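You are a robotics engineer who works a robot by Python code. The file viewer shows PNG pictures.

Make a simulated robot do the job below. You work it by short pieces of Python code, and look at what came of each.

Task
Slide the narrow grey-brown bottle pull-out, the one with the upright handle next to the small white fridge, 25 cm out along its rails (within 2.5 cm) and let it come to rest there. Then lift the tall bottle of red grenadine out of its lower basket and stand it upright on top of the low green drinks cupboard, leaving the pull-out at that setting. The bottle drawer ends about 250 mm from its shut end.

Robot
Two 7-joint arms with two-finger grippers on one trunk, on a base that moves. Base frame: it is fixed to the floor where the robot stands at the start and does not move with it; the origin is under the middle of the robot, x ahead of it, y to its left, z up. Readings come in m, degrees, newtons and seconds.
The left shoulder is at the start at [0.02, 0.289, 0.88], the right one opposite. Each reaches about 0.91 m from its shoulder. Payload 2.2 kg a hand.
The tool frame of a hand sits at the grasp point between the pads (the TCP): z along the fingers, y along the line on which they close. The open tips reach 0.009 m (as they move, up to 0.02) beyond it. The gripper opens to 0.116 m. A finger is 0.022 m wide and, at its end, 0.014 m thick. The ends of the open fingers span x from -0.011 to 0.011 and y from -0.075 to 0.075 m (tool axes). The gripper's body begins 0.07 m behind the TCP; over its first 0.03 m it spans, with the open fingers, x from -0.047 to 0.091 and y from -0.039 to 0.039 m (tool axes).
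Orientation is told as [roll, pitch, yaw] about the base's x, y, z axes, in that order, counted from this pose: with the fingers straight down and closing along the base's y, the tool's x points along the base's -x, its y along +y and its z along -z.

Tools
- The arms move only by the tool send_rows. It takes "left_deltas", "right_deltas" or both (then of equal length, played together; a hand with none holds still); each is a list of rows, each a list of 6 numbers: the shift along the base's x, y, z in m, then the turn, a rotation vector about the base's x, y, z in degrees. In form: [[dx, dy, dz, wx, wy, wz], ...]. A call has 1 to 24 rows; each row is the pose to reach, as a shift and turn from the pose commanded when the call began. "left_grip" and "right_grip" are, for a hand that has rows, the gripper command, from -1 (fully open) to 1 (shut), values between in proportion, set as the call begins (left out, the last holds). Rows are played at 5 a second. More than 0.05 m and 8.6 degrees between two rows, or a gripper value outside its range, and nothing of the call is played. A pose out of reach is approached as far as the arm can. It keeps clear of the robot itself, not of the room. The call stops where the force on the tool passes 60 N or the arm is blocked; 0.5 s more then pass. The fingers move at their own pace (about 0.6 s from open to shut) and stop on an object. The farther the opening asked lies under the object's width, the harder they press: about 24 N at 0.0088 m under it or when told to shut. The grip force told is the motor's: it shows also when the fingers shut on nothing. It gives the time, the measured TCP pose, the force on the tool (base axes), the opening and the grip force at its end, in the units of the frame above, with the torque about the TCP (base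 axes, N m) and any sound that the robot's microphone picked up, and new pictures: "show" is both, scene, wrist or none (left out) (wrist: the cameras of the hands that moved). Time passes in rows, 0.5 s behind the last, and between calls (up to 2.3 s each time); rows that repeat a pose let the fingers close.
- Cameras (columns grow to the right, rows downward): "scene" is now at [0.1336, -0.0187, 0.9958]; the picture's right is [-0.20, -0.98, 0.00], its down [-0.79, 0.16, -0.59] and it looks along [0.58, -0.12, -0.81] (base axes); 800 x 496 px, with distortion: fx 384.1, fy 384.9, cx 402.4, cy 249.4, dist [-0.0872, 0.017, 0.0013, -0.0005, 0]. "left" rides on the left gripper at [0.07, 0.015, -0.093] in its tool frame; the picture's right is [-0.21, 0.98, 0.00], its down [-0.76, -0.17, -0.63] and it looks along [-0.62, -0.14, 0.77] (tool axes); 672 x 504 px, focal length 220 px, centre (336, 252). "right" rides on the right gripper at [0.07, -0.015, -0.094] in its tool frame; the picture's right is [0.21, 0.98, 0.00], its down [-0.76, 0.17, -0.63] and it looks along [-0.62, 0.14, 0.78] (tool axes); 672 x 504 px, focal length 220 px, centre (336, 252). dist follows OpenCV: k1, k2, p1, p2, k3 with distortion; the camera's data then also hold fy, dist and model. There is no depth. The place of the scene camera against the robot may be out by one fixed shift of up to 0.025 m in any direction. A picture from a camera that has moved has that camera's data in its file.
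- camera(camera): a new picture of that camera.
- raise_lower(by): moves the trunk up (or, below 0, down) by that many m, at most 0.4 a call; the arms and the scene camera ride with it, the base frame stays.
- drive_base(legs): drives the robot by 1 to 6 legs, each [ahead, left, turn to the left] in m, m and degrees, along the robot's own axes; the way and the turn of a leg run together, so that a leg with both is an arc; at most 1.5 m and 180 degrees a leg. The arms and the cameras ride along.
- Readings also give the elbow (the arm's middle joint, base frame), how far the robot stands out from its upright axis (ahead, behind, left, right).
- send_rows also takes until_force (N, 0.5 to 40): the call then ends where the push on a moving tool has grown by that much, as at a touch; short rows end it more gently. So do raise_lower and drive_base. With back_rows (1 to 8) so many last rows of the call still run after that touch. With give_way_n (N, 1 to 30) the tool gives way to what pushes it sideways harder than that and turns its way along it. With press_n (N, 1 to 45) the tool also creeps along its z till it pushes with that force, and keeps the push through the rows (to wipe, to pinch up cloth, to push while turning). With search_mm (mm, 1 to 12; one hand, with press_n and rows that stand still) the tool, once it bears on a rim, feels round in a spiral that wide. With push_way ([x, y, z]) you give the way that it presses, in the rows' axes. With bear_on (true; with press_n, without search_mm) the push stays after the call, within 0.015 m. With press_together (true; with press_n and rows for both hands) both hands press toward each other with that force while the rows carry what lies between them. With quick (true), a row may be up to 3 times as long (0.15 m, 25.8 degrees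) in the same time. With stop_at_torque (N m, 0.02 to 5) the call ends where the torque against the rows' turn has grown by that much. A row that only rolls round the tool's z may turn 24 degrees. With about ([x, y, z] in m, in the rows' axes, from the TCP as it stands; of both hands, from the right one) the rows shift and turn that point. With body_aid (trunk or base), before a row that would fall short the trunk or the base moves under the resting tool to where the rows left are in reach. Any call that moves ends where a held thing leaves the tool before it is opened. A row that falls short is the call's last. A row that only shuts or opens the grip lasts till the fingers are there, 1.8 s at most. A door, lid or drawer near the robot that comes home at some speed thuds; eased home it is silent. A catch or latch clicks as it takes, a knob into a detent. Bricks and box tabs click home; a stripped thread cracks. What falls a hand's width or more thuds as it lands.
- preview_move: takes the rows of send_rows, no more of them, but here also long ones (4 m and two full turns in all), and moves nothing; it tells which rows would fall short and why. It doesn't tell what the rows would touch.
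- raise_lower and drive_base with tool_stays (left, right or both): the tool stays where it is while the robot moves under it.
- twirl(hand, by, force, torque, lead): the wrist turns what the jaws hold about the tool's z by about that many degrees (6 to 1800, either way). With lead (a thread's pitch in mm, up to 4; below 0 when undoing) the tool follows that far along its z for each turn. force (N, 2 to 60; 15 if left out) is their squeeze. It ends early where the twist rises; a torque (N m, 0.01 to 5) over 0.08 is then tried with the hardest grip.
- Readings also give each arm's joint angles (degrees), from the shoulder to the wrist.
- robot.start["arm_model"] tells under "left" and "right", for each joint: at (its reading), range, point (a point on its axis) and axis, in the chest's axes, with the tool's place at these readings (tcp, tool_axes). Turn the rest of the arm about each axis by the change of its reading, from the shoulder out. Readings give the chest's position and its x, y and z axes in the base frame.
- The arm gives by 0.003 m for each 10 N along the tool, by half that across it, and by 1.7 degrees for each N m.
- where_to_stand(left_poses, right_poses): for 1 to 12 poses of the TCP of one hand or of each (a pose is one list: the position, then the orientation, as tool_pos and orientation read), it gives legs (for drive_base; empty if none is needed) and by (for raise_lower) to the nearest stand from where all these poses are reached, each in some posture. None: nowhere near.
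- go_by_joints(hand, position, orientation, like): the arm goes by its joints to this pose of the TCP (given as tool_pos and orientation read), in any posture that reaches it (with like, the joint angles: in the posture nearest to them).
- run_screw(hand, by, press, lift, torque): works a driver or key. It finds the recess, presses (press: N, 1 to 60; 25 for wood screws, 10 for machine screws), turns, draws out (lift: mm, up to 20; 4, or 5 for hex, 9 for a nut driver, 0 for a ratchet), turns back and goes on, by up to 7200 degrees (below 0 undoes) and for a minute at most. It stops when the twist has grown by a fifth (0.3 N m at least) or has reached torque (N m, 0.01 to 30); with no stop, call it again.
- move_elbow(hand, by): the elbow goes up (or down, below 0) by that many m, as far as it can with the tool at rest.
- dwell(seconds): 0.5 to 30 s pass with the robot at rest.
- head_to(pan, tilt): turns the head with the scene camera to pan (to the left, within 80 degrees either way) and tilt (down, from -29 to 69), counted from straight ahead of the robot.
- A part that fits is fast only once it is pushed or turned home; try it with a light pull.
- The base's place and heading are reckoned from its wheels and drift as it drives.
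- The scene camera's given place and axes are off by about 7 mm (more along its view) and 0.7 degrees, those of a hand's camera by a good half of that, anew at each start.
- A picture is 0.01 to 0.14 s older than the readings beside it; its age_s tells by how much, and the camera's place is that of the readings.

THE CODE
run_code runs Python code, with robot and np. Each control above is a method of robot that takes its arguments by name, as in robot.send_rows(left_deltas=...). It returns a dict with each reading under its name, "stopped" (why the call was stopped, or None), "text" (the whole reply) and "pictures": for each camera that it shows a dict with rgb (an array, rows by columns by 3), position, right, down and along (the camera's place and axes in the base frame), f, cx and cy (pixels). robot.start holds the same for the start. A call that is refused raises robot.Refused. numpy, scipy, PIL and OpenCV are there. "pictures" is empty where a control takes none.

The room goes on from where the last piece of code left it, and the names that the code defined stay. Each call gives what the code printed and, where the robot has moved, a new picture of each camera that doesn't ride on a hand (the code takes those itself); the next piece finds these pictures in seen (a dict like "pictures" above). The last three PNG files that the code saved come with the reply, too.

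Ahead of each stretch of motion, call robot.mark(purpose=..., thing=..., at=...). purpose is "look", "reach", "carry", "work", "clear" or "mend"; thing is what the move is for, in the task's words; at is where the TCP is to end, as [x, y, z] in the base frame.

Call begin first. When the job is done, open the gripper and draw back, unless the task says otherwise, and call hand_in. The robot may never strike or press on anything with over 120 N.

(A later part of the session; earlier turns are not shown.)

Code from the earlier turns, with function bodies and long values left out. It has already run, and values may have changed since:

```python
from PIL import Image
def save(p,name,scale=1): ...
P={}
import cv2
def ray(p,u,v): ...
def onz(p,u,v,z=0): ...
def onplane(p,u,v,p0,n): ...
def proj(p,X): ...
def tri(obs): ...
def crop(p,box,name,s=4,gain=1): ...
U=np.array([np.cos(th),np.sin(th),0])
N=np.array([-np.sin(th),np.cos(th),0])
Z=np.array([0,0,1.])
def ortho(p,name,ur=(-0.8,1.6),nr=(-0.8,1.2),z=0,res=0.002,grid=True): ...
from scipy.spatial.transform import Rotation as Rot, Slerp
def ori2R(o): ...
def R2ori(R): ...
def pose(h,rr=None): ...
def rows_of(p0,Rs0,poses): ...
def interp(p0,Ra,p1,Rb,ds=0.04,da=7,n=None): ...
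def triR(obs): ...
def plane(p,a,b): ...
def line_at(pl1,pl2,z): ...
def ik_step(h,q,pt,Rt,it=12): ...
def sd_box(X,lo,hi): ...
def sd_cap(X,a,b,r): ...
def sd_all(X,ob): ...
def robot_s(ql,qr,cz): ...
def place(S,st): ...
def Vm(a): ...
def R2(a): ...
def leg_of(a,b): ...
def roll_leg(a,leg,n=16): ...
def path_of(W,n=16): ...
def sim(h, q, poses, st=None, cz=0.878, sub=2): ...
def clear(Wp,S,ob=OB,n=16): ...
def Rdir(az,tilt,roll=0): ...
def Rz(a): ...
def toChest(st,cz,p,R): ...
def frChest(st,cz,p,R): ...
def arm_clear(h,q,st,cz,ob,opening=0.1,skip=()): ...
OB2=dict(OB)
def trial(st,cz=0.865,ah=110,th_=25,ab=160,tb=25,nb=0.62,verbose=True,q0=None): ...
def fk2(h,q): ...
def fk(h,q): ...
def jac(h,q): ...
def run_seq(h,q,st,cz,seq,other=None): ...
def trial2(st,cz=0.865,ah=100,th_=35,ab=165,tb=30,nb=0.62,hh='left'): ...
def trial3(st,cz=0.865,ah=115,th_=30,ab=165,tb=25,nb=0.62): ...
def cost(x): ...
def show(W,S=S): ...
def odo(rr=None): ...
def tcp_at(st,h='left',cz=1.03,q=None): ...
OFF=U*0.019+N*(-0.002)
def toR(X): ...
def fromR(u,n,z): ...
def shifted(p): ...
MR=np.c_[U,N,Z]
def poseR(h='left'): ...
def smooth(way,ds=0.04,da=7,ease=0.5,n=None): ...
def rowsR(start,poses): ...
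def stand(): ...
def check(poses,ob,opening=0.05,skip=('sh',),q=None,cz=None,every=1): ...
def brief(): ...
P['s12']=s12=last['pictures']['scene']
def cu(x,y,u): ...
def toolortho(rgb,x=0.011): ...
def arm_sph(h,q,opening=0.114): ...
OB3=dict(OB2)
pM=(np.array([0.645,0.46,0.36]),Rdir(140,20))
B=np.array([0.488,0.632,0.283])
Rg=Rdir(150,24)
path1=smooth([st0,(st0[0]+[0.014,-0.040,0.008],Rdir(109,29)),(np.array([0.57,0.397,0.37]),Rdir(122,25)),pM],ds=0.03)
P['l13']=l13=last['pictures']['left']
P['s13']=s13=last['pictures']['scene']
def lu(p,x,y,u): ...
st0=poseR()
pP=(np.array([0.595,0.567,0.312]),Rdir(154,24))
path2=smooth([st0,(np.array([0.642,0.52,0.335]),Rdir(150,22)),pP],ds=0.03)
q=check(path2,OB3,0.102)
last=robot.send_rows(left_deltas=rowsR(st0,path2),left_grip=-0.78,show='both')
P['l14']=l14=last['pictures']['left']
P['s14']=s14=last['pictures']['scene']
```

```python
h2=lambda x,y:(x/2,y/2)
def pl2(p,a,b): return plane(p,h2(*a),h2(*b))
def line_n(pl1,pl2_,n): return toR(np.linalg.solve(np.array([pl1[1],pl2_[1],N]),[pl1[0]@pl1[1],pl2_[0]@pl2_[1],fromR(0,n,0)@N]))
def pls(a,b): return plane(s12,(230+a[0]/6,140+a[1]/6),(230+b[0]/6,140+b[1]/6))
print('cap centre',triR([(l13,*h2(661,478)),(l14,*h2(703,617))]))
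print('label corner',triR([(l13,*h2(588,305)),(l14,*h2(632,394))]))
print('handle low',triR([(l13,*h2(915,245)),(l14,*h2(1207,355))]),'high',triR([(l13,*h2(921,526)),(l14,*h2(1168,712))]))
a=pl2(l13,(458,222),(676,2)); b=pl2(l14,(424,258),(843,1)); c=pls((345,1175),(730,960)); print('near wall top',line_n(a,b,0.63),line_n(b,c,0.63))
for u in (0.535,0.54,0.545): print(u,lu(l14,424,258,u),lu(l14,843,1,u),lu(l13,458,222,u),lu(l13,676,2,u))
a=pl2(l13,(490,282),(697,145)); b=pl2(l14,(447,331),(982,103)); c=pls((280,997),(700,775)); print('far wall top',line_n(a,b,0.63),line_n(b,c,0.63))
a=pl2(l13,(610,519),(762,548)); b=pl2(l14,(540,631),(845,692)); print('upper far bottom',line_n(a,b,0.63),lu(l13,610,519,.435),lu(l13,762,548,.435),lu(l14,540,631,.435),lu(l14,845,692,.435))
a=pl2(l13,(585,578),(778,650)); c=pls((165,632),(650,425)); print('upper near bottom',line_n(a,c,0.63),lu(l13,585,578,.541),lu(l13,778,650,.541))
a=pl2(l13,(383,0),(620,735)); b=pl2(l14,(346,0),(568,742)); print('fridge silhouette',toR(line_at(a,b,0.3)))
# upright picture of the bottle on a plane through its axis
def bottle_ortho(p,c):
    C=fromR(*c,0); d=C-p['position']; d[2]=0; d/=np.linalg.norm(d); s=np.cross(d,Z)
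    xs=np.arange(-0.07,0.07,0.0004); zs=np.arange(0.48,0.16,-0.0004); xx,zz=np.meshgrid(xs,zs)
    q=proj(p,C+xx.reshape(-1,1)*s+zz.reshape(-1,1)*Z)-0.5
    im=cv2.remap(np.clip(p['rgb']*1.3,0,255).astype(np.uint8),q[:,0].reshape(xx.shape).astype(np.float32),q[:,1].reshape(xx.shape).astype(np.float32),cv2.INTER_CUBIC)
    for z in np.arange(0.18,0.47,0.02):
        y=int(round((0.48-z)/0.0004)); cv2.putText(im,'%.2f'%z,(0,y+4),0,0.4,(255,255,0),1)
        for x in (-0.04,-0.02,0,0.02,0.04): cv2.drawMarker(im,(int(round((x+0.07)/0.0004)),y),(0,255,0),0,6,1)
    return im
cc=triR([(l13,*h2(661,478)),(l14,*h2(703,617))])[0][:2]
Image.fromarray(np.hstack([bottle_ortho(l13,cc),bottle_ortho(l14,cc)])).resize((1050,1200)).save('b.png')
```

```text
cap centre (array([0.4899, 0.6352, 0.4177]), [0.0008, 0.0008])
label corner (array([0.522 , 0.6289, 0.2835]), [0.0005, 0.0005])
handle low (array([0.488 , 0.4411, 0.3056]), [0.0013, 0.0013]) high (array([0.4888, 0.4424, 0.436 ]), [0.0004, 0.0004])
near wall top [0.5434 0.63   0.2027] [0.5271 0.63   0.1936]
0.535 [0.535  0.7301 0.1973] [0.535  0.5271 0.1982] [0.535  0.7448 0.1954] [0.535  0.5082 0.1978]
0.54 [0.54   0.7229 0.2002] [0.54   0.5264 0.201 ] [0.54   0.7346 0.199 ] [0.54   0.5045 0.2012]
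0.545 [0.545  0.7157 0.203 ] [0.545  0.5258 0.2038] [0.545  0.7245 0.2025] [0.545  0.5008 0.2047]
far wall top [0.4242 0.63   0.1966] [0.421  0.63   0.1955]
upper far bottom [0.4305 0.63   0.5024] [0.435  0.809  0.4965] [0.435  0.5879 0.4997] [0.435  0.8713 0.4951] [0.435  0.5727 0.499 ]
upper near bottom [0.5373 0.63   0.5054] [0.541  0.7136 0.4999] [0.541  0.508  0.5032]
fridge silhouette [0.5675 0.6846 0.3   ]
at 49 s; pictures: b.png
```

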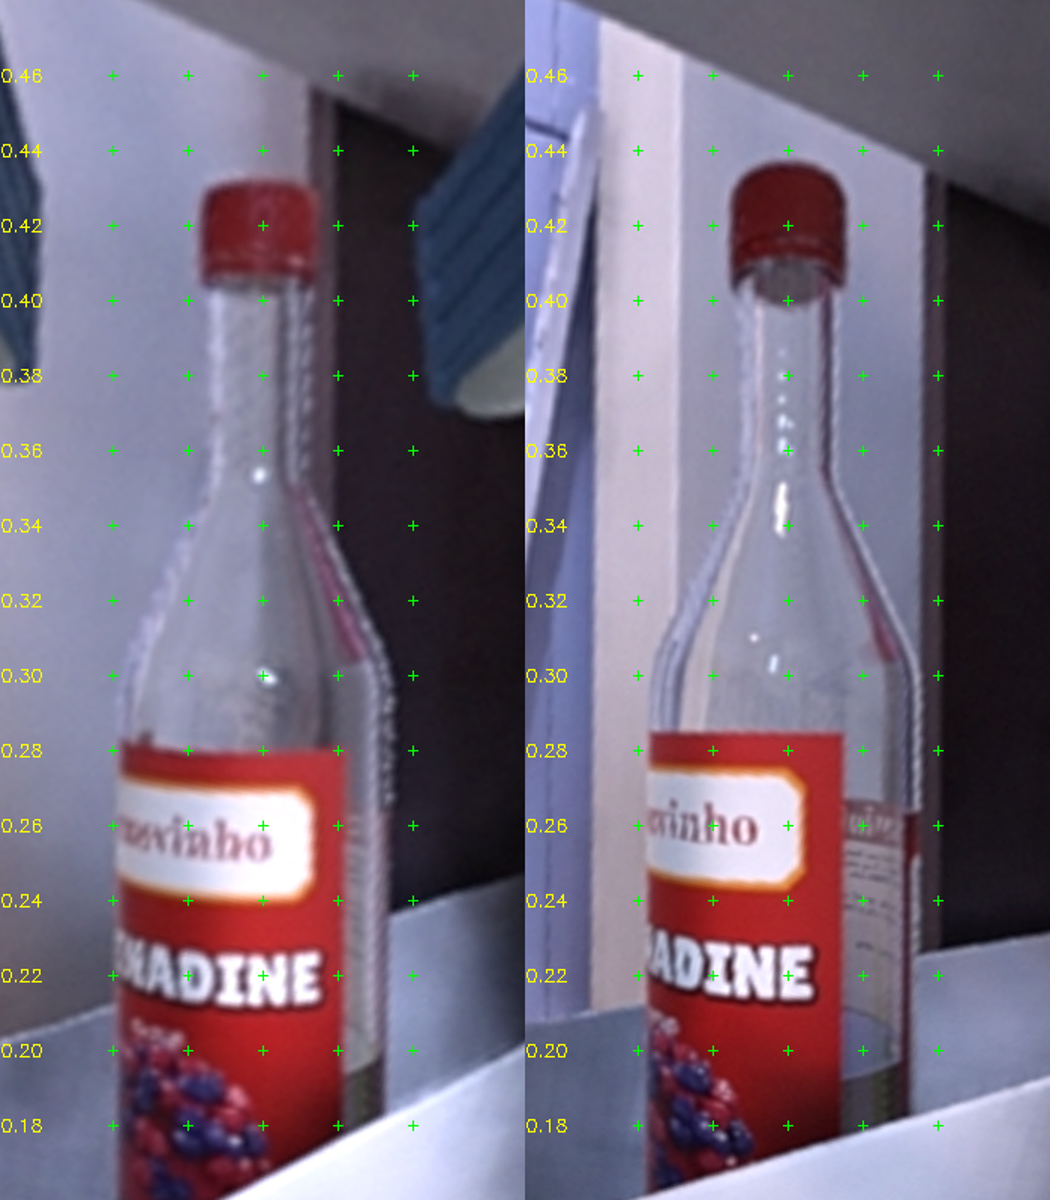

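```python
OB3.update(wallN=('b',(0.538,0.488,0.125),(0.544,0.76,0.203)),wallF=('b',(0.432,0.488,0.125),(0.438,0.76,0.203)),upperb=('b',(0.432,0.488,0.50),(0.544,0.76,0.585)),fridge=('b',(0.567,0.674,0),(1.12,1.3,0.88)),door=('b',(0.415,0.471,0.11),(0.563,0.492,0.88)))
hs=np.r_[np.linspace(0,0.168,15),np.linspace(0.178,0.298,14)]; rs_=np.interp(hs,[0,0.172,0.222,0.272,0.275,0.298],[0.036,0.036,0.0135,0.0135,0.0155,0.0155])
an=np.linspace(0,2*np.pi,24,endpoint=False)
BP=np.array([[r*np.cos(a),r*np.sin(a),h] for h,r in zip(np.r_[hs,0,0],np.r_[rs_,0.024,0.012]) for a in an])
Bb=np.array([0.489,0.635,0.13]); Rg=Rdir(150,24); TG=Bb+[0,0,0.143]+0.006*Rg[:,2]
OB4=dict(OB3); OB4['bottle']=('c',Bb+[0,0,.03],Bb+[0,0,0.16],0.036); OB4['neck']=('c',Bb+[0,0,.2],Bb+[0,0,0.285],0.016)
st0=poseR()
path3=smooth([st0,(np.array([0.54,0.597,0.289]),Rdir(151,24)),(TG,Rg)],ds=0.02)
q=check(path3,OB4,0.1014); print()
def tool_of(b,tilt,yaw,T=None,R=None):
    T=TG if T is None else T; R=Rg if R is None else R
    Q=Rot.from_euler('y',tilt,degrees=True).as_matrix()@Rz(yaw); return np.array(b)+Q@(T-Bb),Q@R
def bottle_clear(p,R,ob,T=None,Rg_=None):
    T=TG if T is None else T; Rg_=Rg if Rg_ is None else Rg_
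    Q=R@Rg_.T; X=(BP+Bb-T)@Q.T+p
    return sorted((round(float(v.min()),3),k) for k,v in sd_all(X,ob).items())[:3]
EX=[((0.489,0.635,0.13),0,0),((0.487,0.632,0.16),3,0),((0.485,0.620,0.19),14,2),((0.490,0.606,0.226),20,5),((0.535,0.595,0.245),18,7),((0.61,0.58,0.262),7,6),((0.66,0.57,0.29),0,3)]
ex=smooth([tool_of(*e) for e in EX],ds=0.02,da=4)
q=check(ex,OB3,0.07,q=q)
for p,R in ex: print(bottle_clear(p,R,OB3))
print(robot.preview_move(left_deltas=rowsR(st0,path3[-2:]+ex))['text'])
```

```text
0 [0.587 0.574 0.307] [ 60.  41.  44.  77.   3.  76. -23.] e0.000 (0.017, 'door', 'finger') [0.68 0.38 0.7 ] self 0.23
1 [0.572 0.58  0.301] [ 59.  41.  44.  73.   2.  73. -23.] e0.000 (0.017, 'door', 'link') [0.69 0.38 0.7 ] self 0.24
2 [0.556 0.588 0.295] [ 58.  40.  44.  69.   2.  69. -22.] e0.000 (0.021, 'fridge', 'finger') [0.69 0.38 0.7 ] self 0.26
3 [0.538 0.598 0.288] [ 57.  39.  44.  63.   1.  64. -22.] e0.000 (0.012, 'fridge', 'finger') [0.7  0.39 0.69] self 0.27
4 [0.521 0.609 0.282] [ 56.  37.  44.  56.   1.  59. -22.] e0.000 (0.011, 'fridge', 'finger') [0.7  0.39 0.68] self 0.26
5 [0.506 0.621 0.277] [ 54.  35.  44.  49.   2.  55. -22.] e0.000 (0.011, 'fridge', 'finger') [0.71 0.39 0.67] self 0.25
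6 [0.493 0.631 0.273] [ 52.  33.  45.  42.   2.  50. -22.] e0.000 (0.011, 'fridge', 'link') [0.73 0.39 0.66] self 0.25
7 [0.484 0.638 0.271] [ 51.  31.  45.  36.   3.  46. -22.] e0.000 (0.016, 'fridge', 'link') [0.74 0.4  0.65] self 0.24

0 [0.486 0.637 0.282] [ 53.  33.  45.  41.   2.  50. -22.] e0.000 (0.024, 'fridge', 'link') [0.72 0.4  0.66] self 0.25
1 [0.488 0.636 0.294] [ 55.  35.  44.  47.   2.  53. -23.] e0.000 (0.023, 'fridge', 'link') [0.71 0.4  0.67] self 0.25
2 [0.492 0.634 0.306] [ 57.  36.  44.  51.   2.  57. -24.] e0.000 (0.021, 'fridge', 'link') [0.71 0.4  0.68] self 0.26
3 [0.499 0.631 0.314] [ 57.  36.  43.  53.   2.  62. -26.] e0.000 (0.016, 'fridge', 'link') [0.71 0.4  0.68] self 0.26
4 [0.509 0.626 0.321] [ 57.  35.  43.  54.   2.  68. -27.] e0.000 (0.013, 'fridge', 'link') [0.71 0.4  0.68] self 0.26
5 [0.518 0.62  0.333] [ 57.  35.  43.  57.   2.  75. -28.] e0.000 (0.014, 'fridge', 'link') [0.71 0.4  0.68] self 0.26
6 [0.527 0.612 0.351] [ 59.  36.  42.  61.   3.  82. -29.] e0.000 (0.018, 'fridge', 'finger') [0.71 0.4  0.69] self 0.26
7 [0.54  0.606 0.366] [ 60.  37.  42.  67.   3.  87. -30.] e0.000 (0.021, 'fridge', 'finger') [0.7 0.4 0.7] self 0.25
8 [0.559 0.601 0.375] [ 62.  38.  43.  72.   4.  91. -31.] e0.000 (0.021, 'fridge', 'finger') [0.7  0.4  0.71] self 0.24
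9 [0.579 0.596 0.382] [ 64.  39.  43.  78.   5.  94. -31.] e0.000 (0.026, 'fridge', 'finger') [0.69 0.4  0.72] self 0.23
10 [0.597 0.59  0.389] [ 66.  41.  44.  85.   5.  94. -31.] e0.000 (0.031, 'fridge', 'finger') [0.68 0.4  0.73] self 0.23
11 [0.613 0.585 0.397] [ 68.  43.  44.  91.   6.  94. -31.] e0.000 (0.037, 'fridge', 'finger') [0.67 0.39 0.74] self 0.23
12 [0.627 0.581 0.406] [ 70.  45.  44.  97.   6.  94. -31.] e0.000 (0.041, 'fridge', 'finger') [0.66 0.39 0.75] self 0.24
13 [0.639 0.577 0.415] [ 72.  47.  44. 101.   5.  94. -32.] e0.000 (0.045, 'fridge', 'finger') [0.66 0.38 0.76] self 0.25
14 [0.648 0.575 0.424] [ 73.  48.  44. 105.   5.  94. -32.] e0.000 (0.048, 'fridge', 'finger') [0.65 0.38 0.77] self 0.25
15 [0.655 0.572 0.431] [ 74.  49.  44. 107.   5.  94. -32.] e0.000 (0.05, 'fridge', 'finger') [0.65 0.37 0.78] self 0.25
[(0.013, 'wallN'), (0.014, 'wallF'), (0.05, 'fridge')]
[(0.013, 'wallF'), (0.013, 'wallN'), (0.048, 'fridge')]
[(0.013, 'wallF'), (0.013, 'wallN'), (0.037, 'upperb')]
[(0.012, 'wallF'), (0.012, 'wallN'), (0.029, 'upperb')]
[(0.012, 'wallF'), (0.012, 'wallN'), (0.023, 'upperb')]
[(0.012, 'wallF'), (0.014, 'upperb'), (0.014, 'wallN')]
[(0.018, 'wallN'), (0.022, 'upperb'), (0.029, 'wallF')]
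[(0.019, 'wallN'), (0.035, 'upperb'), (0.036, 'fridge')]
[(0.027, 'wallN'), (0.04, 'fridge'), (0.048, 'upperb')]
[(0.041, 'wallN'), (0.045, 'fridge'), (0.06, 'upperb')]
[(0.05, 'fridge'), (0.053, 'wallN'), (0.061, 'door')]
[(0.055, 'fridge'), (0.061, 'door'), (0.062, 'wallN')]
[(0.06, 'fridge'), (0.067, 'door'), (0.073, 'magnet')]
[(0.063, 'fridge'), (0.074, 'door'), (0.076, 'magnet')]
[(0.066, 'fridge'), (0.079, 'magnet'), (0.082, 'door')]
[(0.068, 'fridge'), (0.081, 'magnet'), (0.089, 'door')]
every row is in reach
at 49 s; pictures: scene
```

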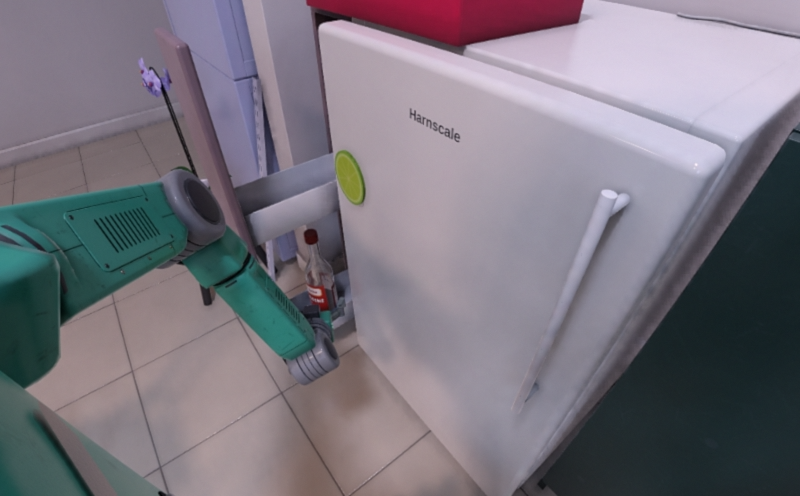

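```python
robot.mark(purpose='reach',thing='the tall bottle of red grenadine',at=fromR(*TG).round(3).tolist())
last=robot.send_rows(left_deltas=rowsR(st0,path3),show='both'); brief(); print(TG)
P['l15']=l15=last['pictures']['left'];P['s15']=s15=last['pictures']['scene']
def overlay(p,X,name,s=2,gain=1.3):
    im=cv2.resize(np.clip(p['rgb']*gain,0,255).astype(np.uint8),None,fx=s,fy=s,interpolation=cv2.INTER_CUBIC)
    for x,y in proj(p,[fromR(*x) for x in X])*s:
        if abs(x)<5000 and abs(y)<5000: cv2.circle(im,(int(x),int(y)),1,(0,255,0),-1)
    Image.fromarray(im).save(name)
overlay(l15,BP+Bb,'l.png'); crop(s15,(230,140,380,400),'c1.png',5,1.3)
```

```text
stop None TCP [0.4813 0.6366 0.2711] az 150.1 tilt 23.7 yz 0.004 F [ 0.4 -0.2  0.1] M [-0.02  0.01  0.03] open 0.1014 0.1 q [52.6, 32.1, 43.4, 39.1, 3.0, 47.8, -21.0] elbow [0.73  0.398 0.653]
[0.4843 0.6377 0.2706]
at 51 s; pictures: scene, l.png, c1.png
```

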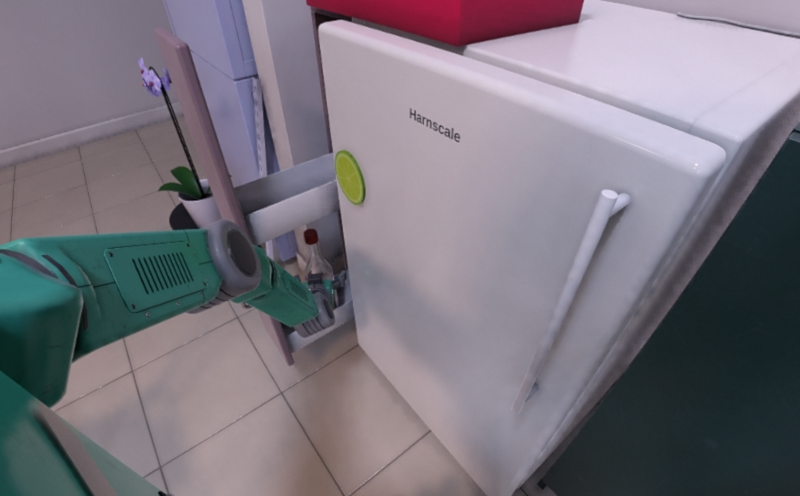

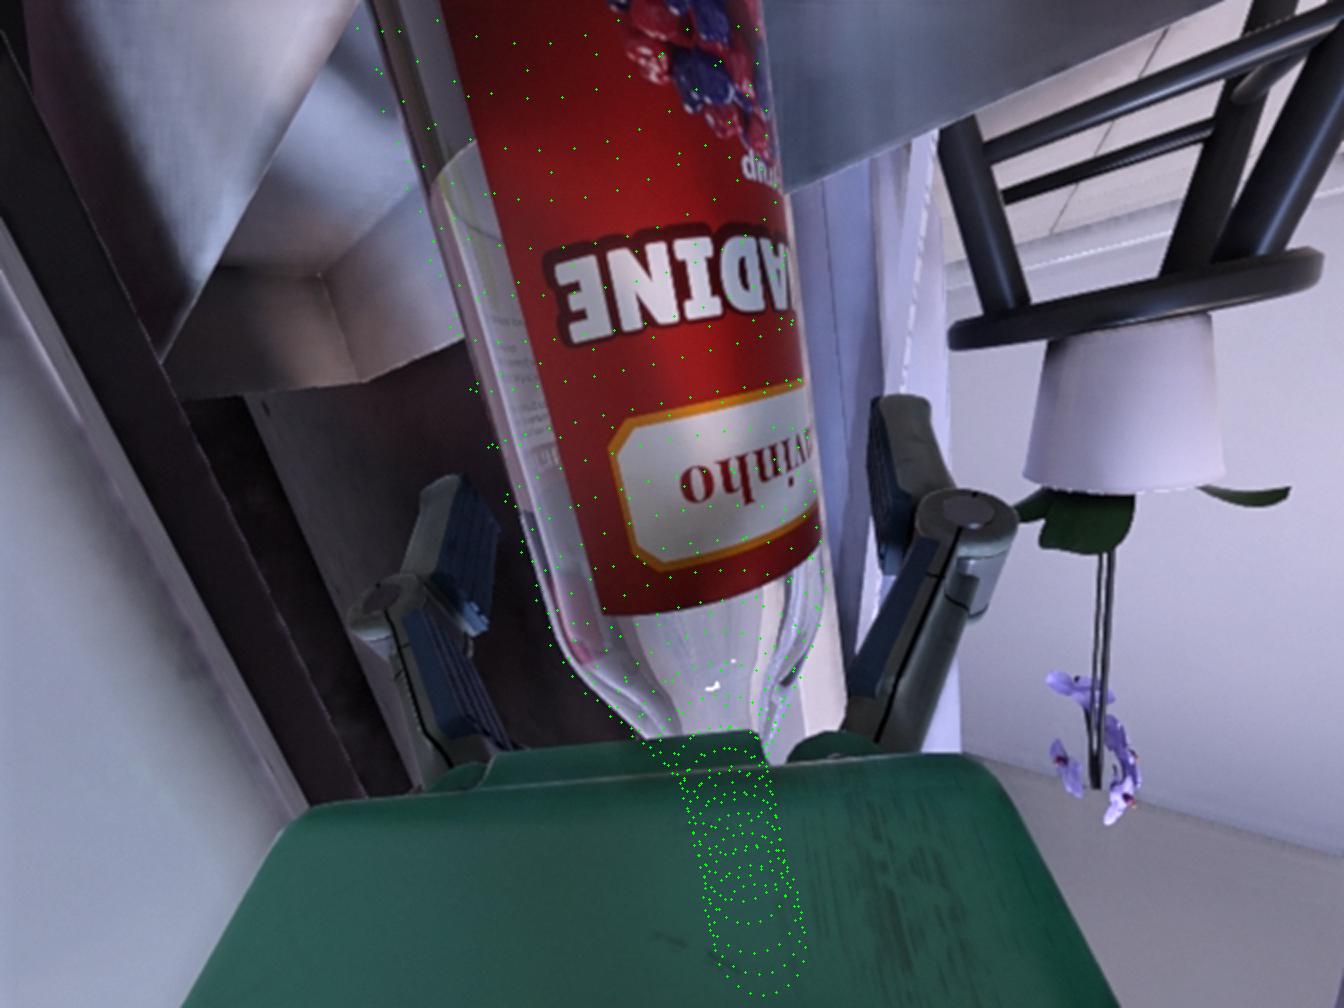

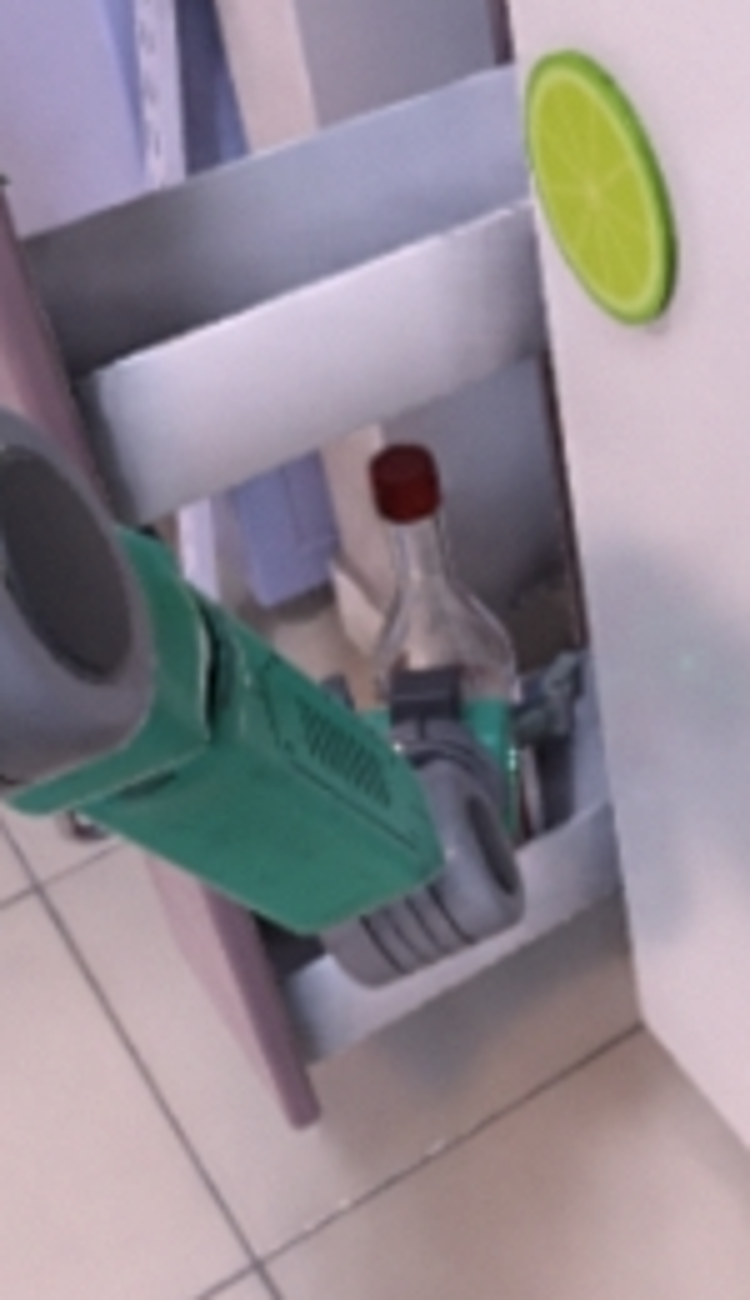

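```python
last=robot.send_rows(left_deltas=[[0]*6],left_grip=1,show='both'); brief()
P['l16']=l16=last['pictures']['left'];P['s16']=last['pictures']['scene']
TG,Rg=poseR(); Bb=Bb+Rg[:,1]*((TG-Bb-[0,0,0.143])@Rg[:,1]); Bb[2]=0.13; print(Bb)
assert 0.06<last['left_opening']<0.08
robot.mark(purpose='carry',thing='the tall bottle of red grenadine, out of the lower basket',at=fromR(0.655,0.572,0.431).round(3).tolist())
st0=poseR()
path=smooth([st0,tool_of((0.487,0.632,0.157),3,0)],n=3)
last=robot.send_rows(left_deltas=rowsR(st0,path),show='both'); brief(); print(path[-1][0])
P['l17']=l17=last['pictures']['left'];P['s17']=s17=last['pictures']['scene']
def bottle_now():
    p,R=poseR(); return (BP+Bb-TG)@(R@Rg.T).T+p
overlay(l16,BP+Bb,'l0.png'); overlay(l17,bottle_now(),'l.png'); crop(s17,(230,140,380,400),'c1.png',5,1.3)
```

```text
stop None TCP [0.4816 0.6363 0.271 ] az 150.3 tilt 23.9 yz 0.006 F [-1.2 -1.1  0. ] M [-0.07  0.09  0.  ] open 0.07 23.8 q [52.8, 32.2, 43.4, 39.4, 3.2, 48.0, -21.3] elbow [0.727 0.398 0.653]
left_mean force: [-0.89, 0.01, 0.05]
right_mean force: [-0.02, -0.1, -0.25]
[0.4877 0.6327 0.13  ]
stop None TCP [0.4873 0.6373 0.2976] az 150.5 tilt 21.4 yz 0.026 F [ 0.   0.6 -9.3] M [ 0.01 -0.02  0.02] open 0.07 24.2 q [57.9, 35.8, 41.8, 50.3, 2.4, 55.7, -23.1] elbow [0.708 0.4   0.683]
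[0.4882 0.6355 0.2981]
at 54 s; pictures: scene, l0.png, l.png, c1.png
```

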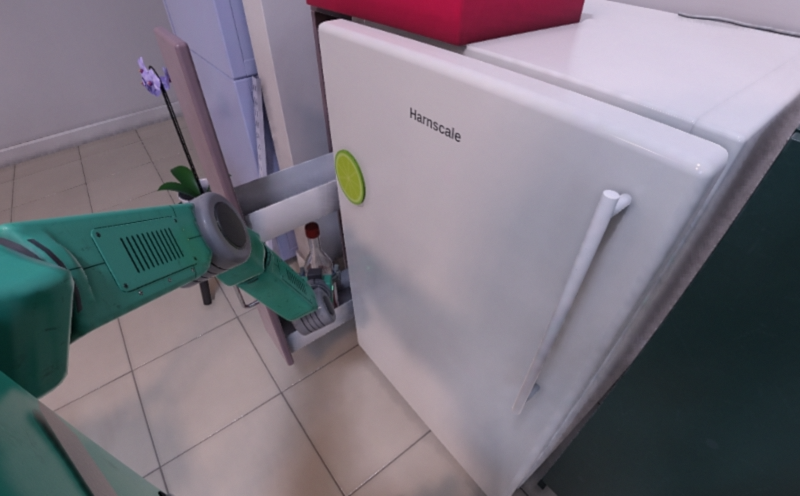

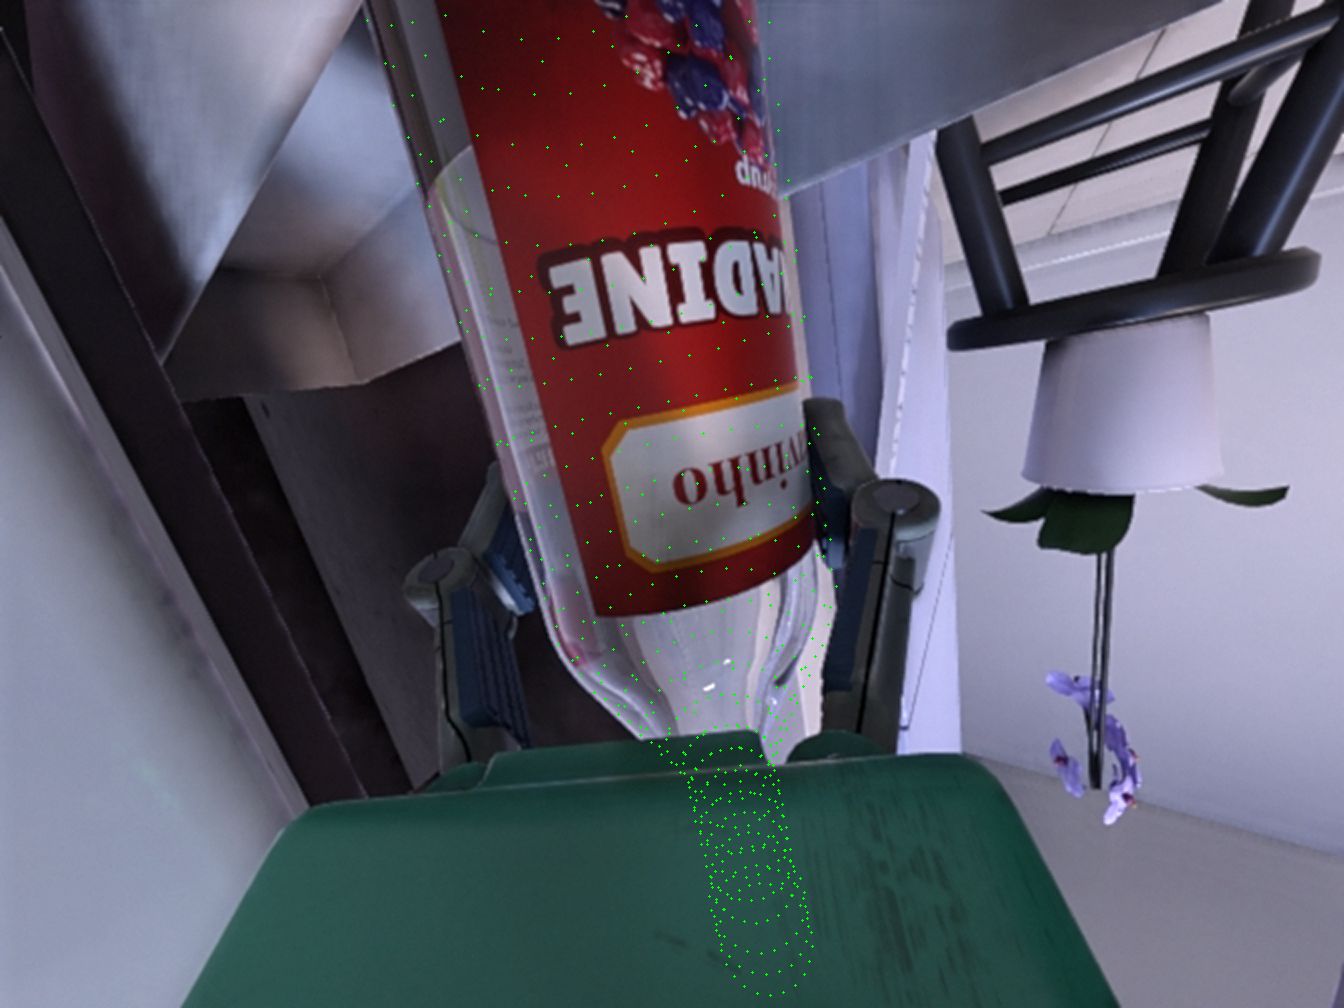

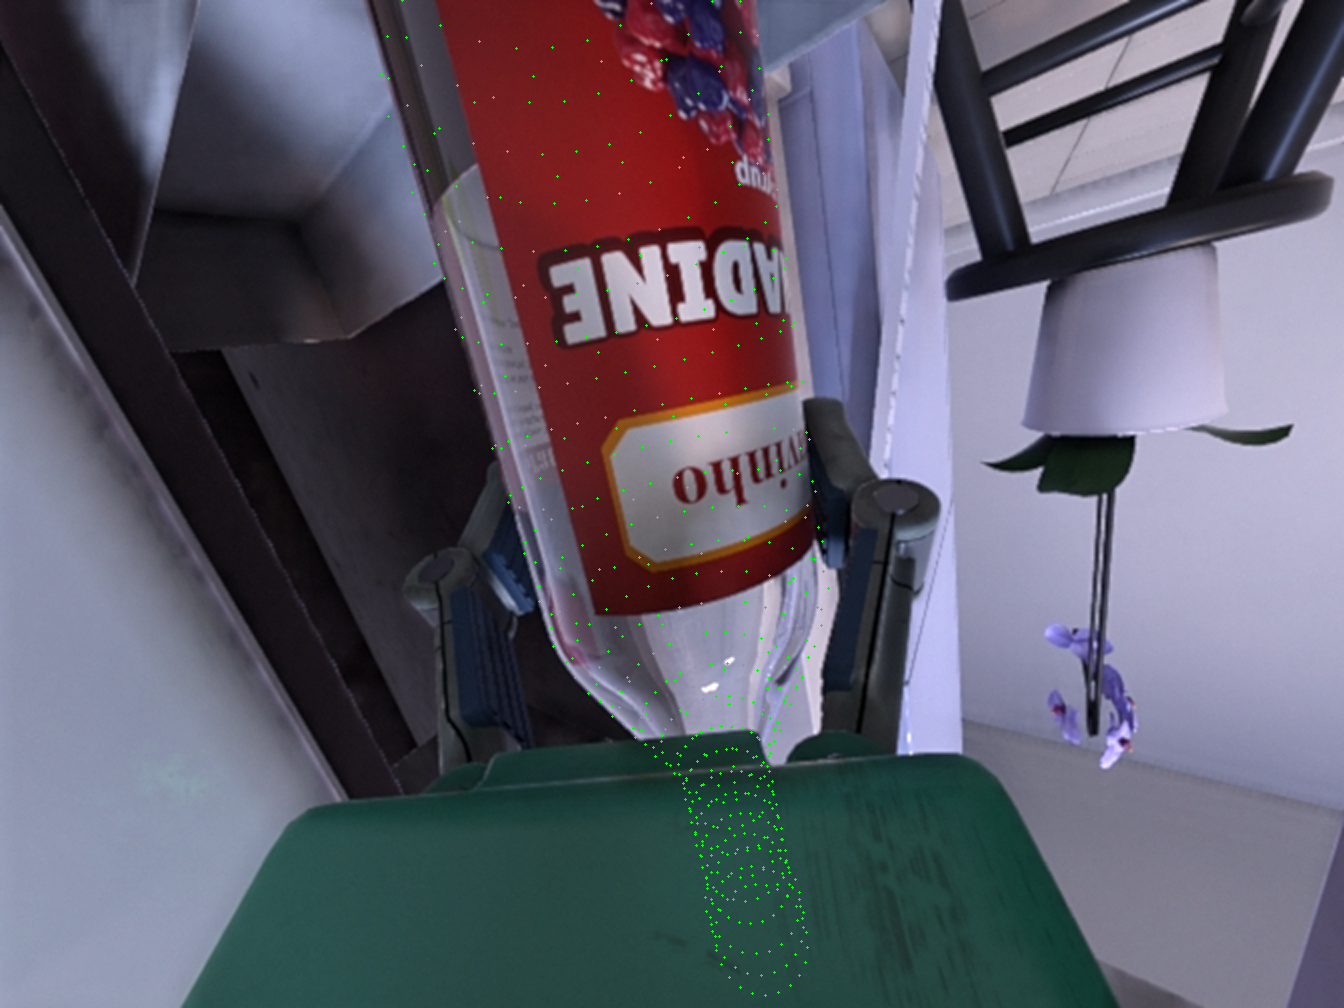

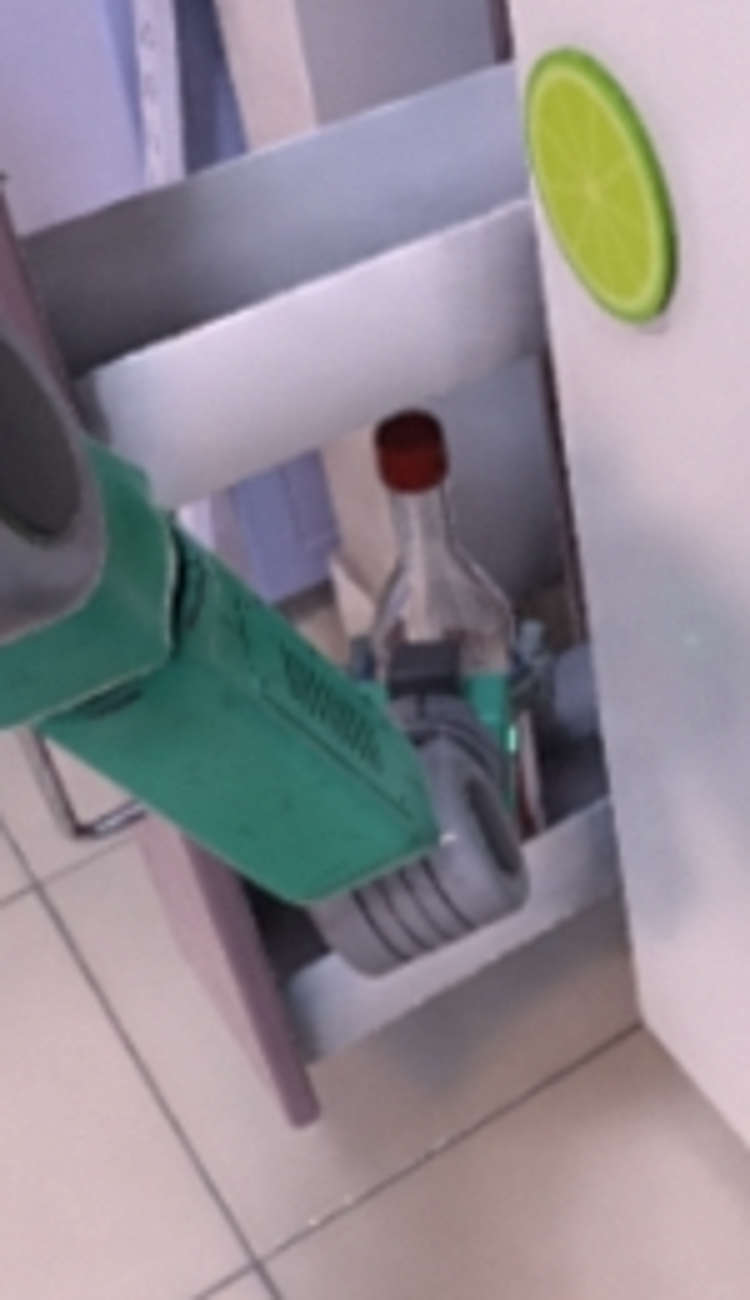

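```python
st0=poseR()
path=smooth([st0,tool_of((0.485,0.620,0.189),15,2)],n=5)
last=robot.send_rows(left_deltas=rowsR(st0,path),show='both'); brief(); print(path[-1][0])
P['l18']=l18=last['pictures']['left'];P['s18']=s18=last['pictures']['scene']
print(bottle_clear(*poseR(),OB3))
overlay(l18,bottle_now(),'l.png'); crop(s18,(230,140,380,400),'c1.png',5,1.3)
```

```text
stop None TCP [0.516  0.6215 0.3284] az 154.6 tilt 10.8 yz 0.128 F [ 0.1  0.9 -8.8] M [ 0.07 -0.09 -0.01] open 0.07 24.0 q [58.1, 35.4, 42.5, 57.5, 2.2, 74.7, -28.2] elbow [0.711 0.402 0.682]
[0.5154 0.6233 0.3268]
[(0.011, 'wallN'), (0.013, 'wallF'), (0.018, 'upperb')]
at 55 s; pictures: scene, l.png, c1.png
```

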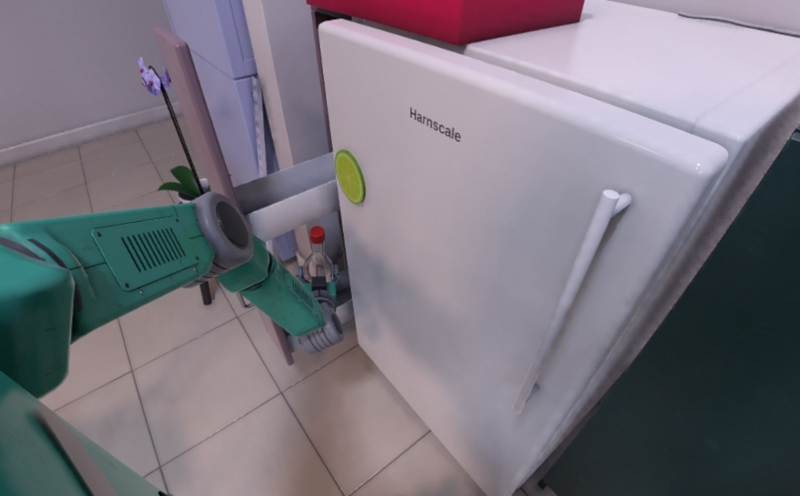

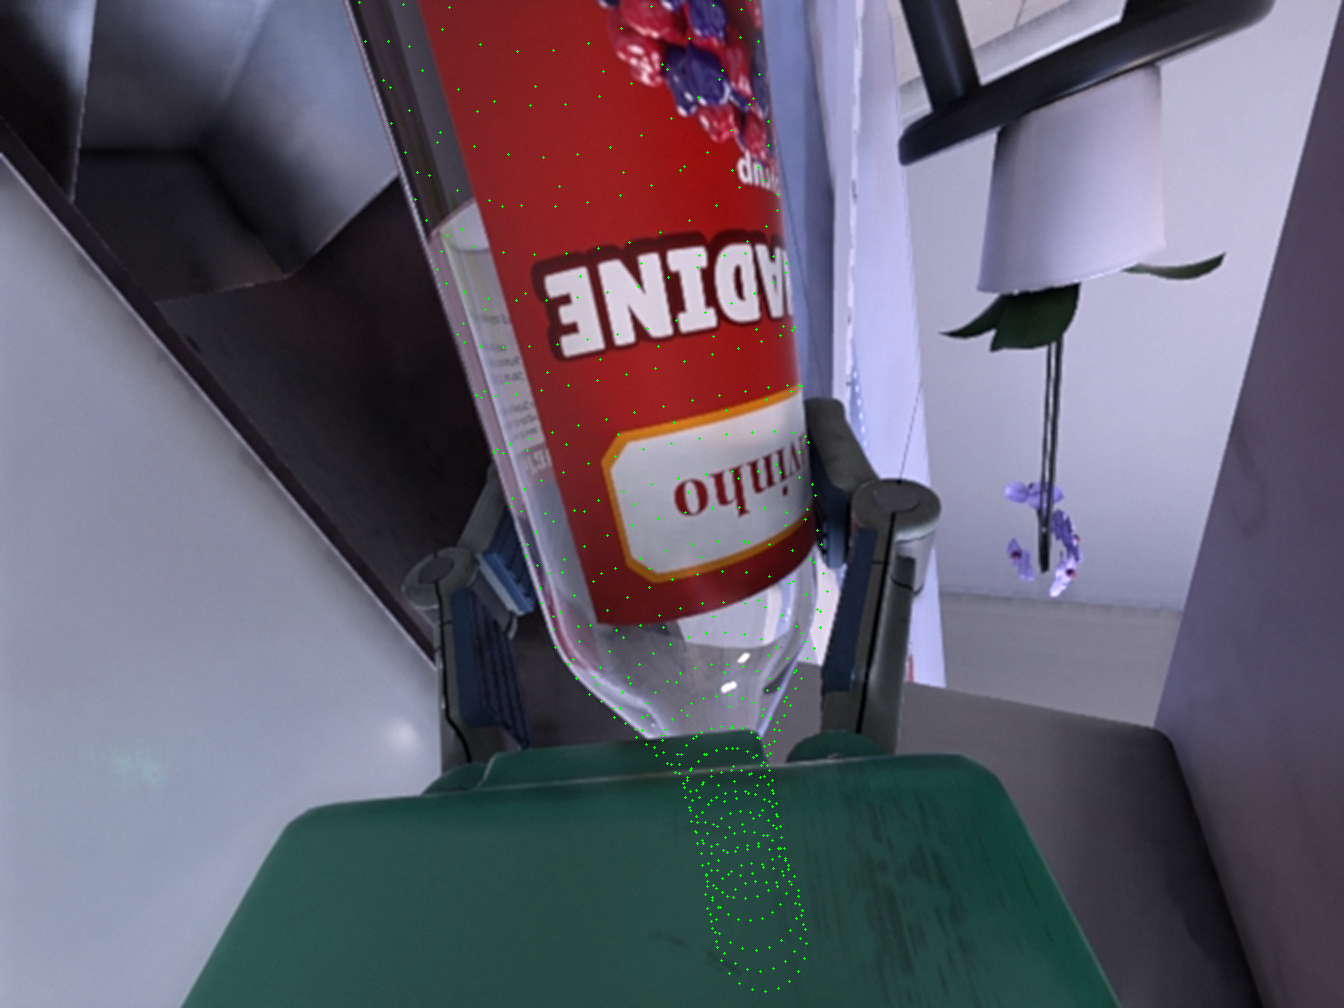

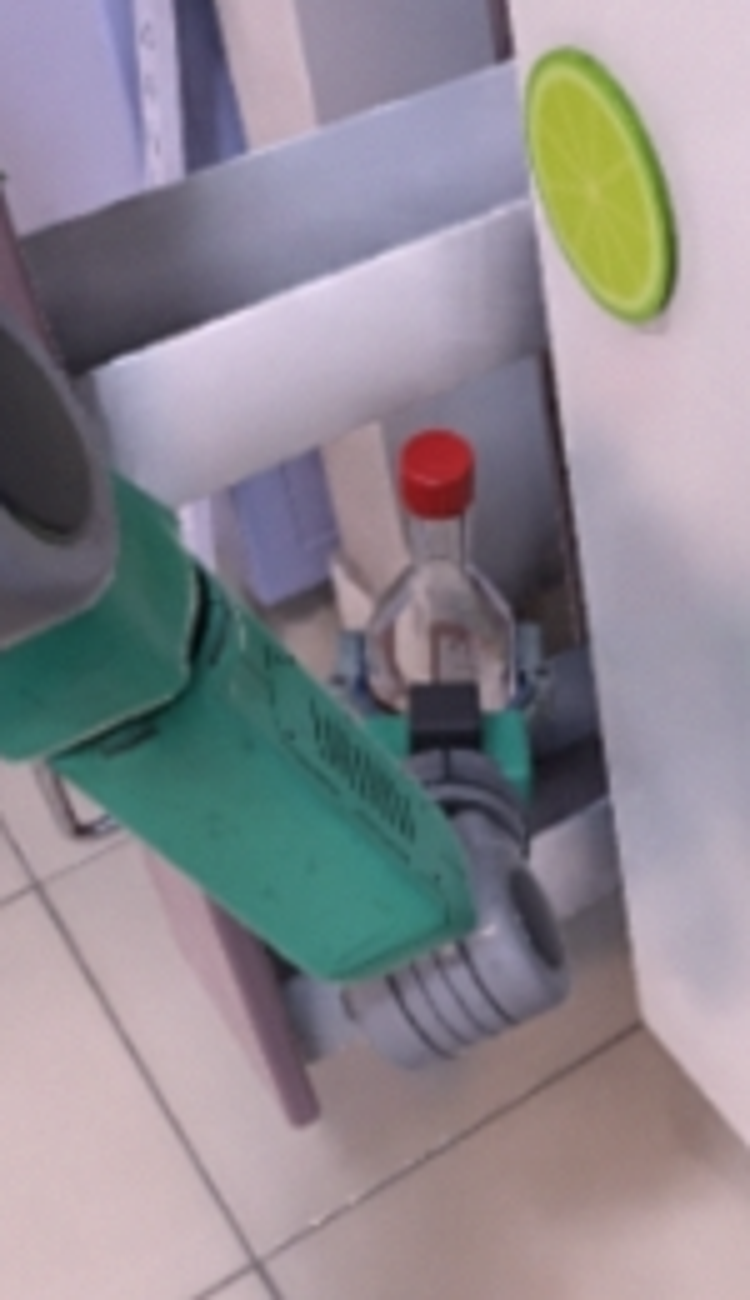

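```python
from scipy.optimize import least_squares
Bb=np.array([0.4885,0.6340,0.13])
g16=cv2.cvtColor(l16['rgb'],cv2.COLOR_RGB2GRAY)
mask=np.zeros_like(g16); cv2.fillPoly(mask,[np.array([[235,8],[370,8],[392,262],[305,300]])],255)
f0=cv2.goodFeaturesToTrack(g16,150,0.03,4,mask=mask)
def cyl(p,u,v):
    o,d=ray(p,u+.5,v+.5); o=toR(o)-Bb; d=MR.T@d
    a=d[:2]@d[:2]; b=o[:2]@d[:2]; c=o[:2]@o[:2]-0.036**2
    return o+d*(-b-np.sqrt(max(b*b-a*c,0)))/a
X0=np.array([cyl(l16,*f[0]) for f in f0])
def nrm(rgb):
    g=rgb[...,1].astype(np.float32); m=cv2.GaussianBlur(g,(0,0),8); s=np.sqrt(cv2.GaussianBlur((g-m)**2,(0,0),8))+8
    return np.clip(128+55*(g-m)/s,0,255).astype(np.uint8)
def bottle_pose(p):
    f1,ok,err=cv2.calcOpticalFlowPyrLK(nrm(l16['rgb']),nrm(p['rgb']),f0,None,winSize=(15,15),maxLevel=2); ok=ok[:,0]>0
    t,R=poseR(); Q=R@Rg.T; c=np.array([0,0,0.143])
    def model(x):
        Qx=R@Rot.from_rotvec(x[:3]).as_matrix()@Rg.T; return t+Q@(Bb+c-TG)+R@x[3:]-Qx@c,Qx
    def res(x):
        b,Qx=model(x); X=X0[ok]@Qx.T+b
        return np.r_[(proj(p,X@MR.T+OFF)-0.5-f1[ok,0]).ravel(),x[:3]*10]
    r=least_squares(res,np.zeros(6),loss='soft_l1',f_scale=0.5); b,Qx=model(r.x)
    print('in-hand rot',np.degrees(r.x[:3]).round(1),'shift',r.x[3:].round(4),'res',np.median(np.abs(r.fun)).round(2),ok.sum(),'base',b,'axis',Qx[:,2],'top',b+0.298*Qx[:,2])
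    return b,Qx
b,Qx=bottle_pose(l18)
print('cap in scene crop',(proj(s18,fromR(*(b+0.298*Qx[:,2])))-[230,140])*5,'seen (437,458); at rest predicted',(proj(s15,fromR(0.489,0.635,0.428))-[230,140])*5,'seen (403,466)')
p=robot.camera(camera='left')['pictures']['left']; b,Qx=bottle_pose(p)
print(sorted((round(float(v.min()),3),k) for k,v in sd_all(BP@Qx.T+b,OB3).items())[:3])
```

```text
in-hand rot [-0.   2.9 -0. ] shift [ 0.0024  0.0019 -0.0009] res 0.08 107 base [0.4933 0.6129 0.1869] axis [0.2113 0.0286 0.977 ] top [0.5563 0.6214 0.4781]
cap in scene crop [[439.6205 482.9198]] seen (437,458); at rest predicted [[411.3478 481.3161]] seen (403,466)
in-hand rot [-0.   2.9 -0. ] shift [ 0.0024  0.0019 -0.0009] res 0.08 107 base [0.4933 0.6129 0.1869] axis [0.2113 0.0286 0.977 ] top [0.5563 0.6214 0.4781]
[(0.004, 'wallN'), (0.019, 'upperb'), (0.02, 'wallF')]
at 55 s; pictures: none, as the robot has not moved
```

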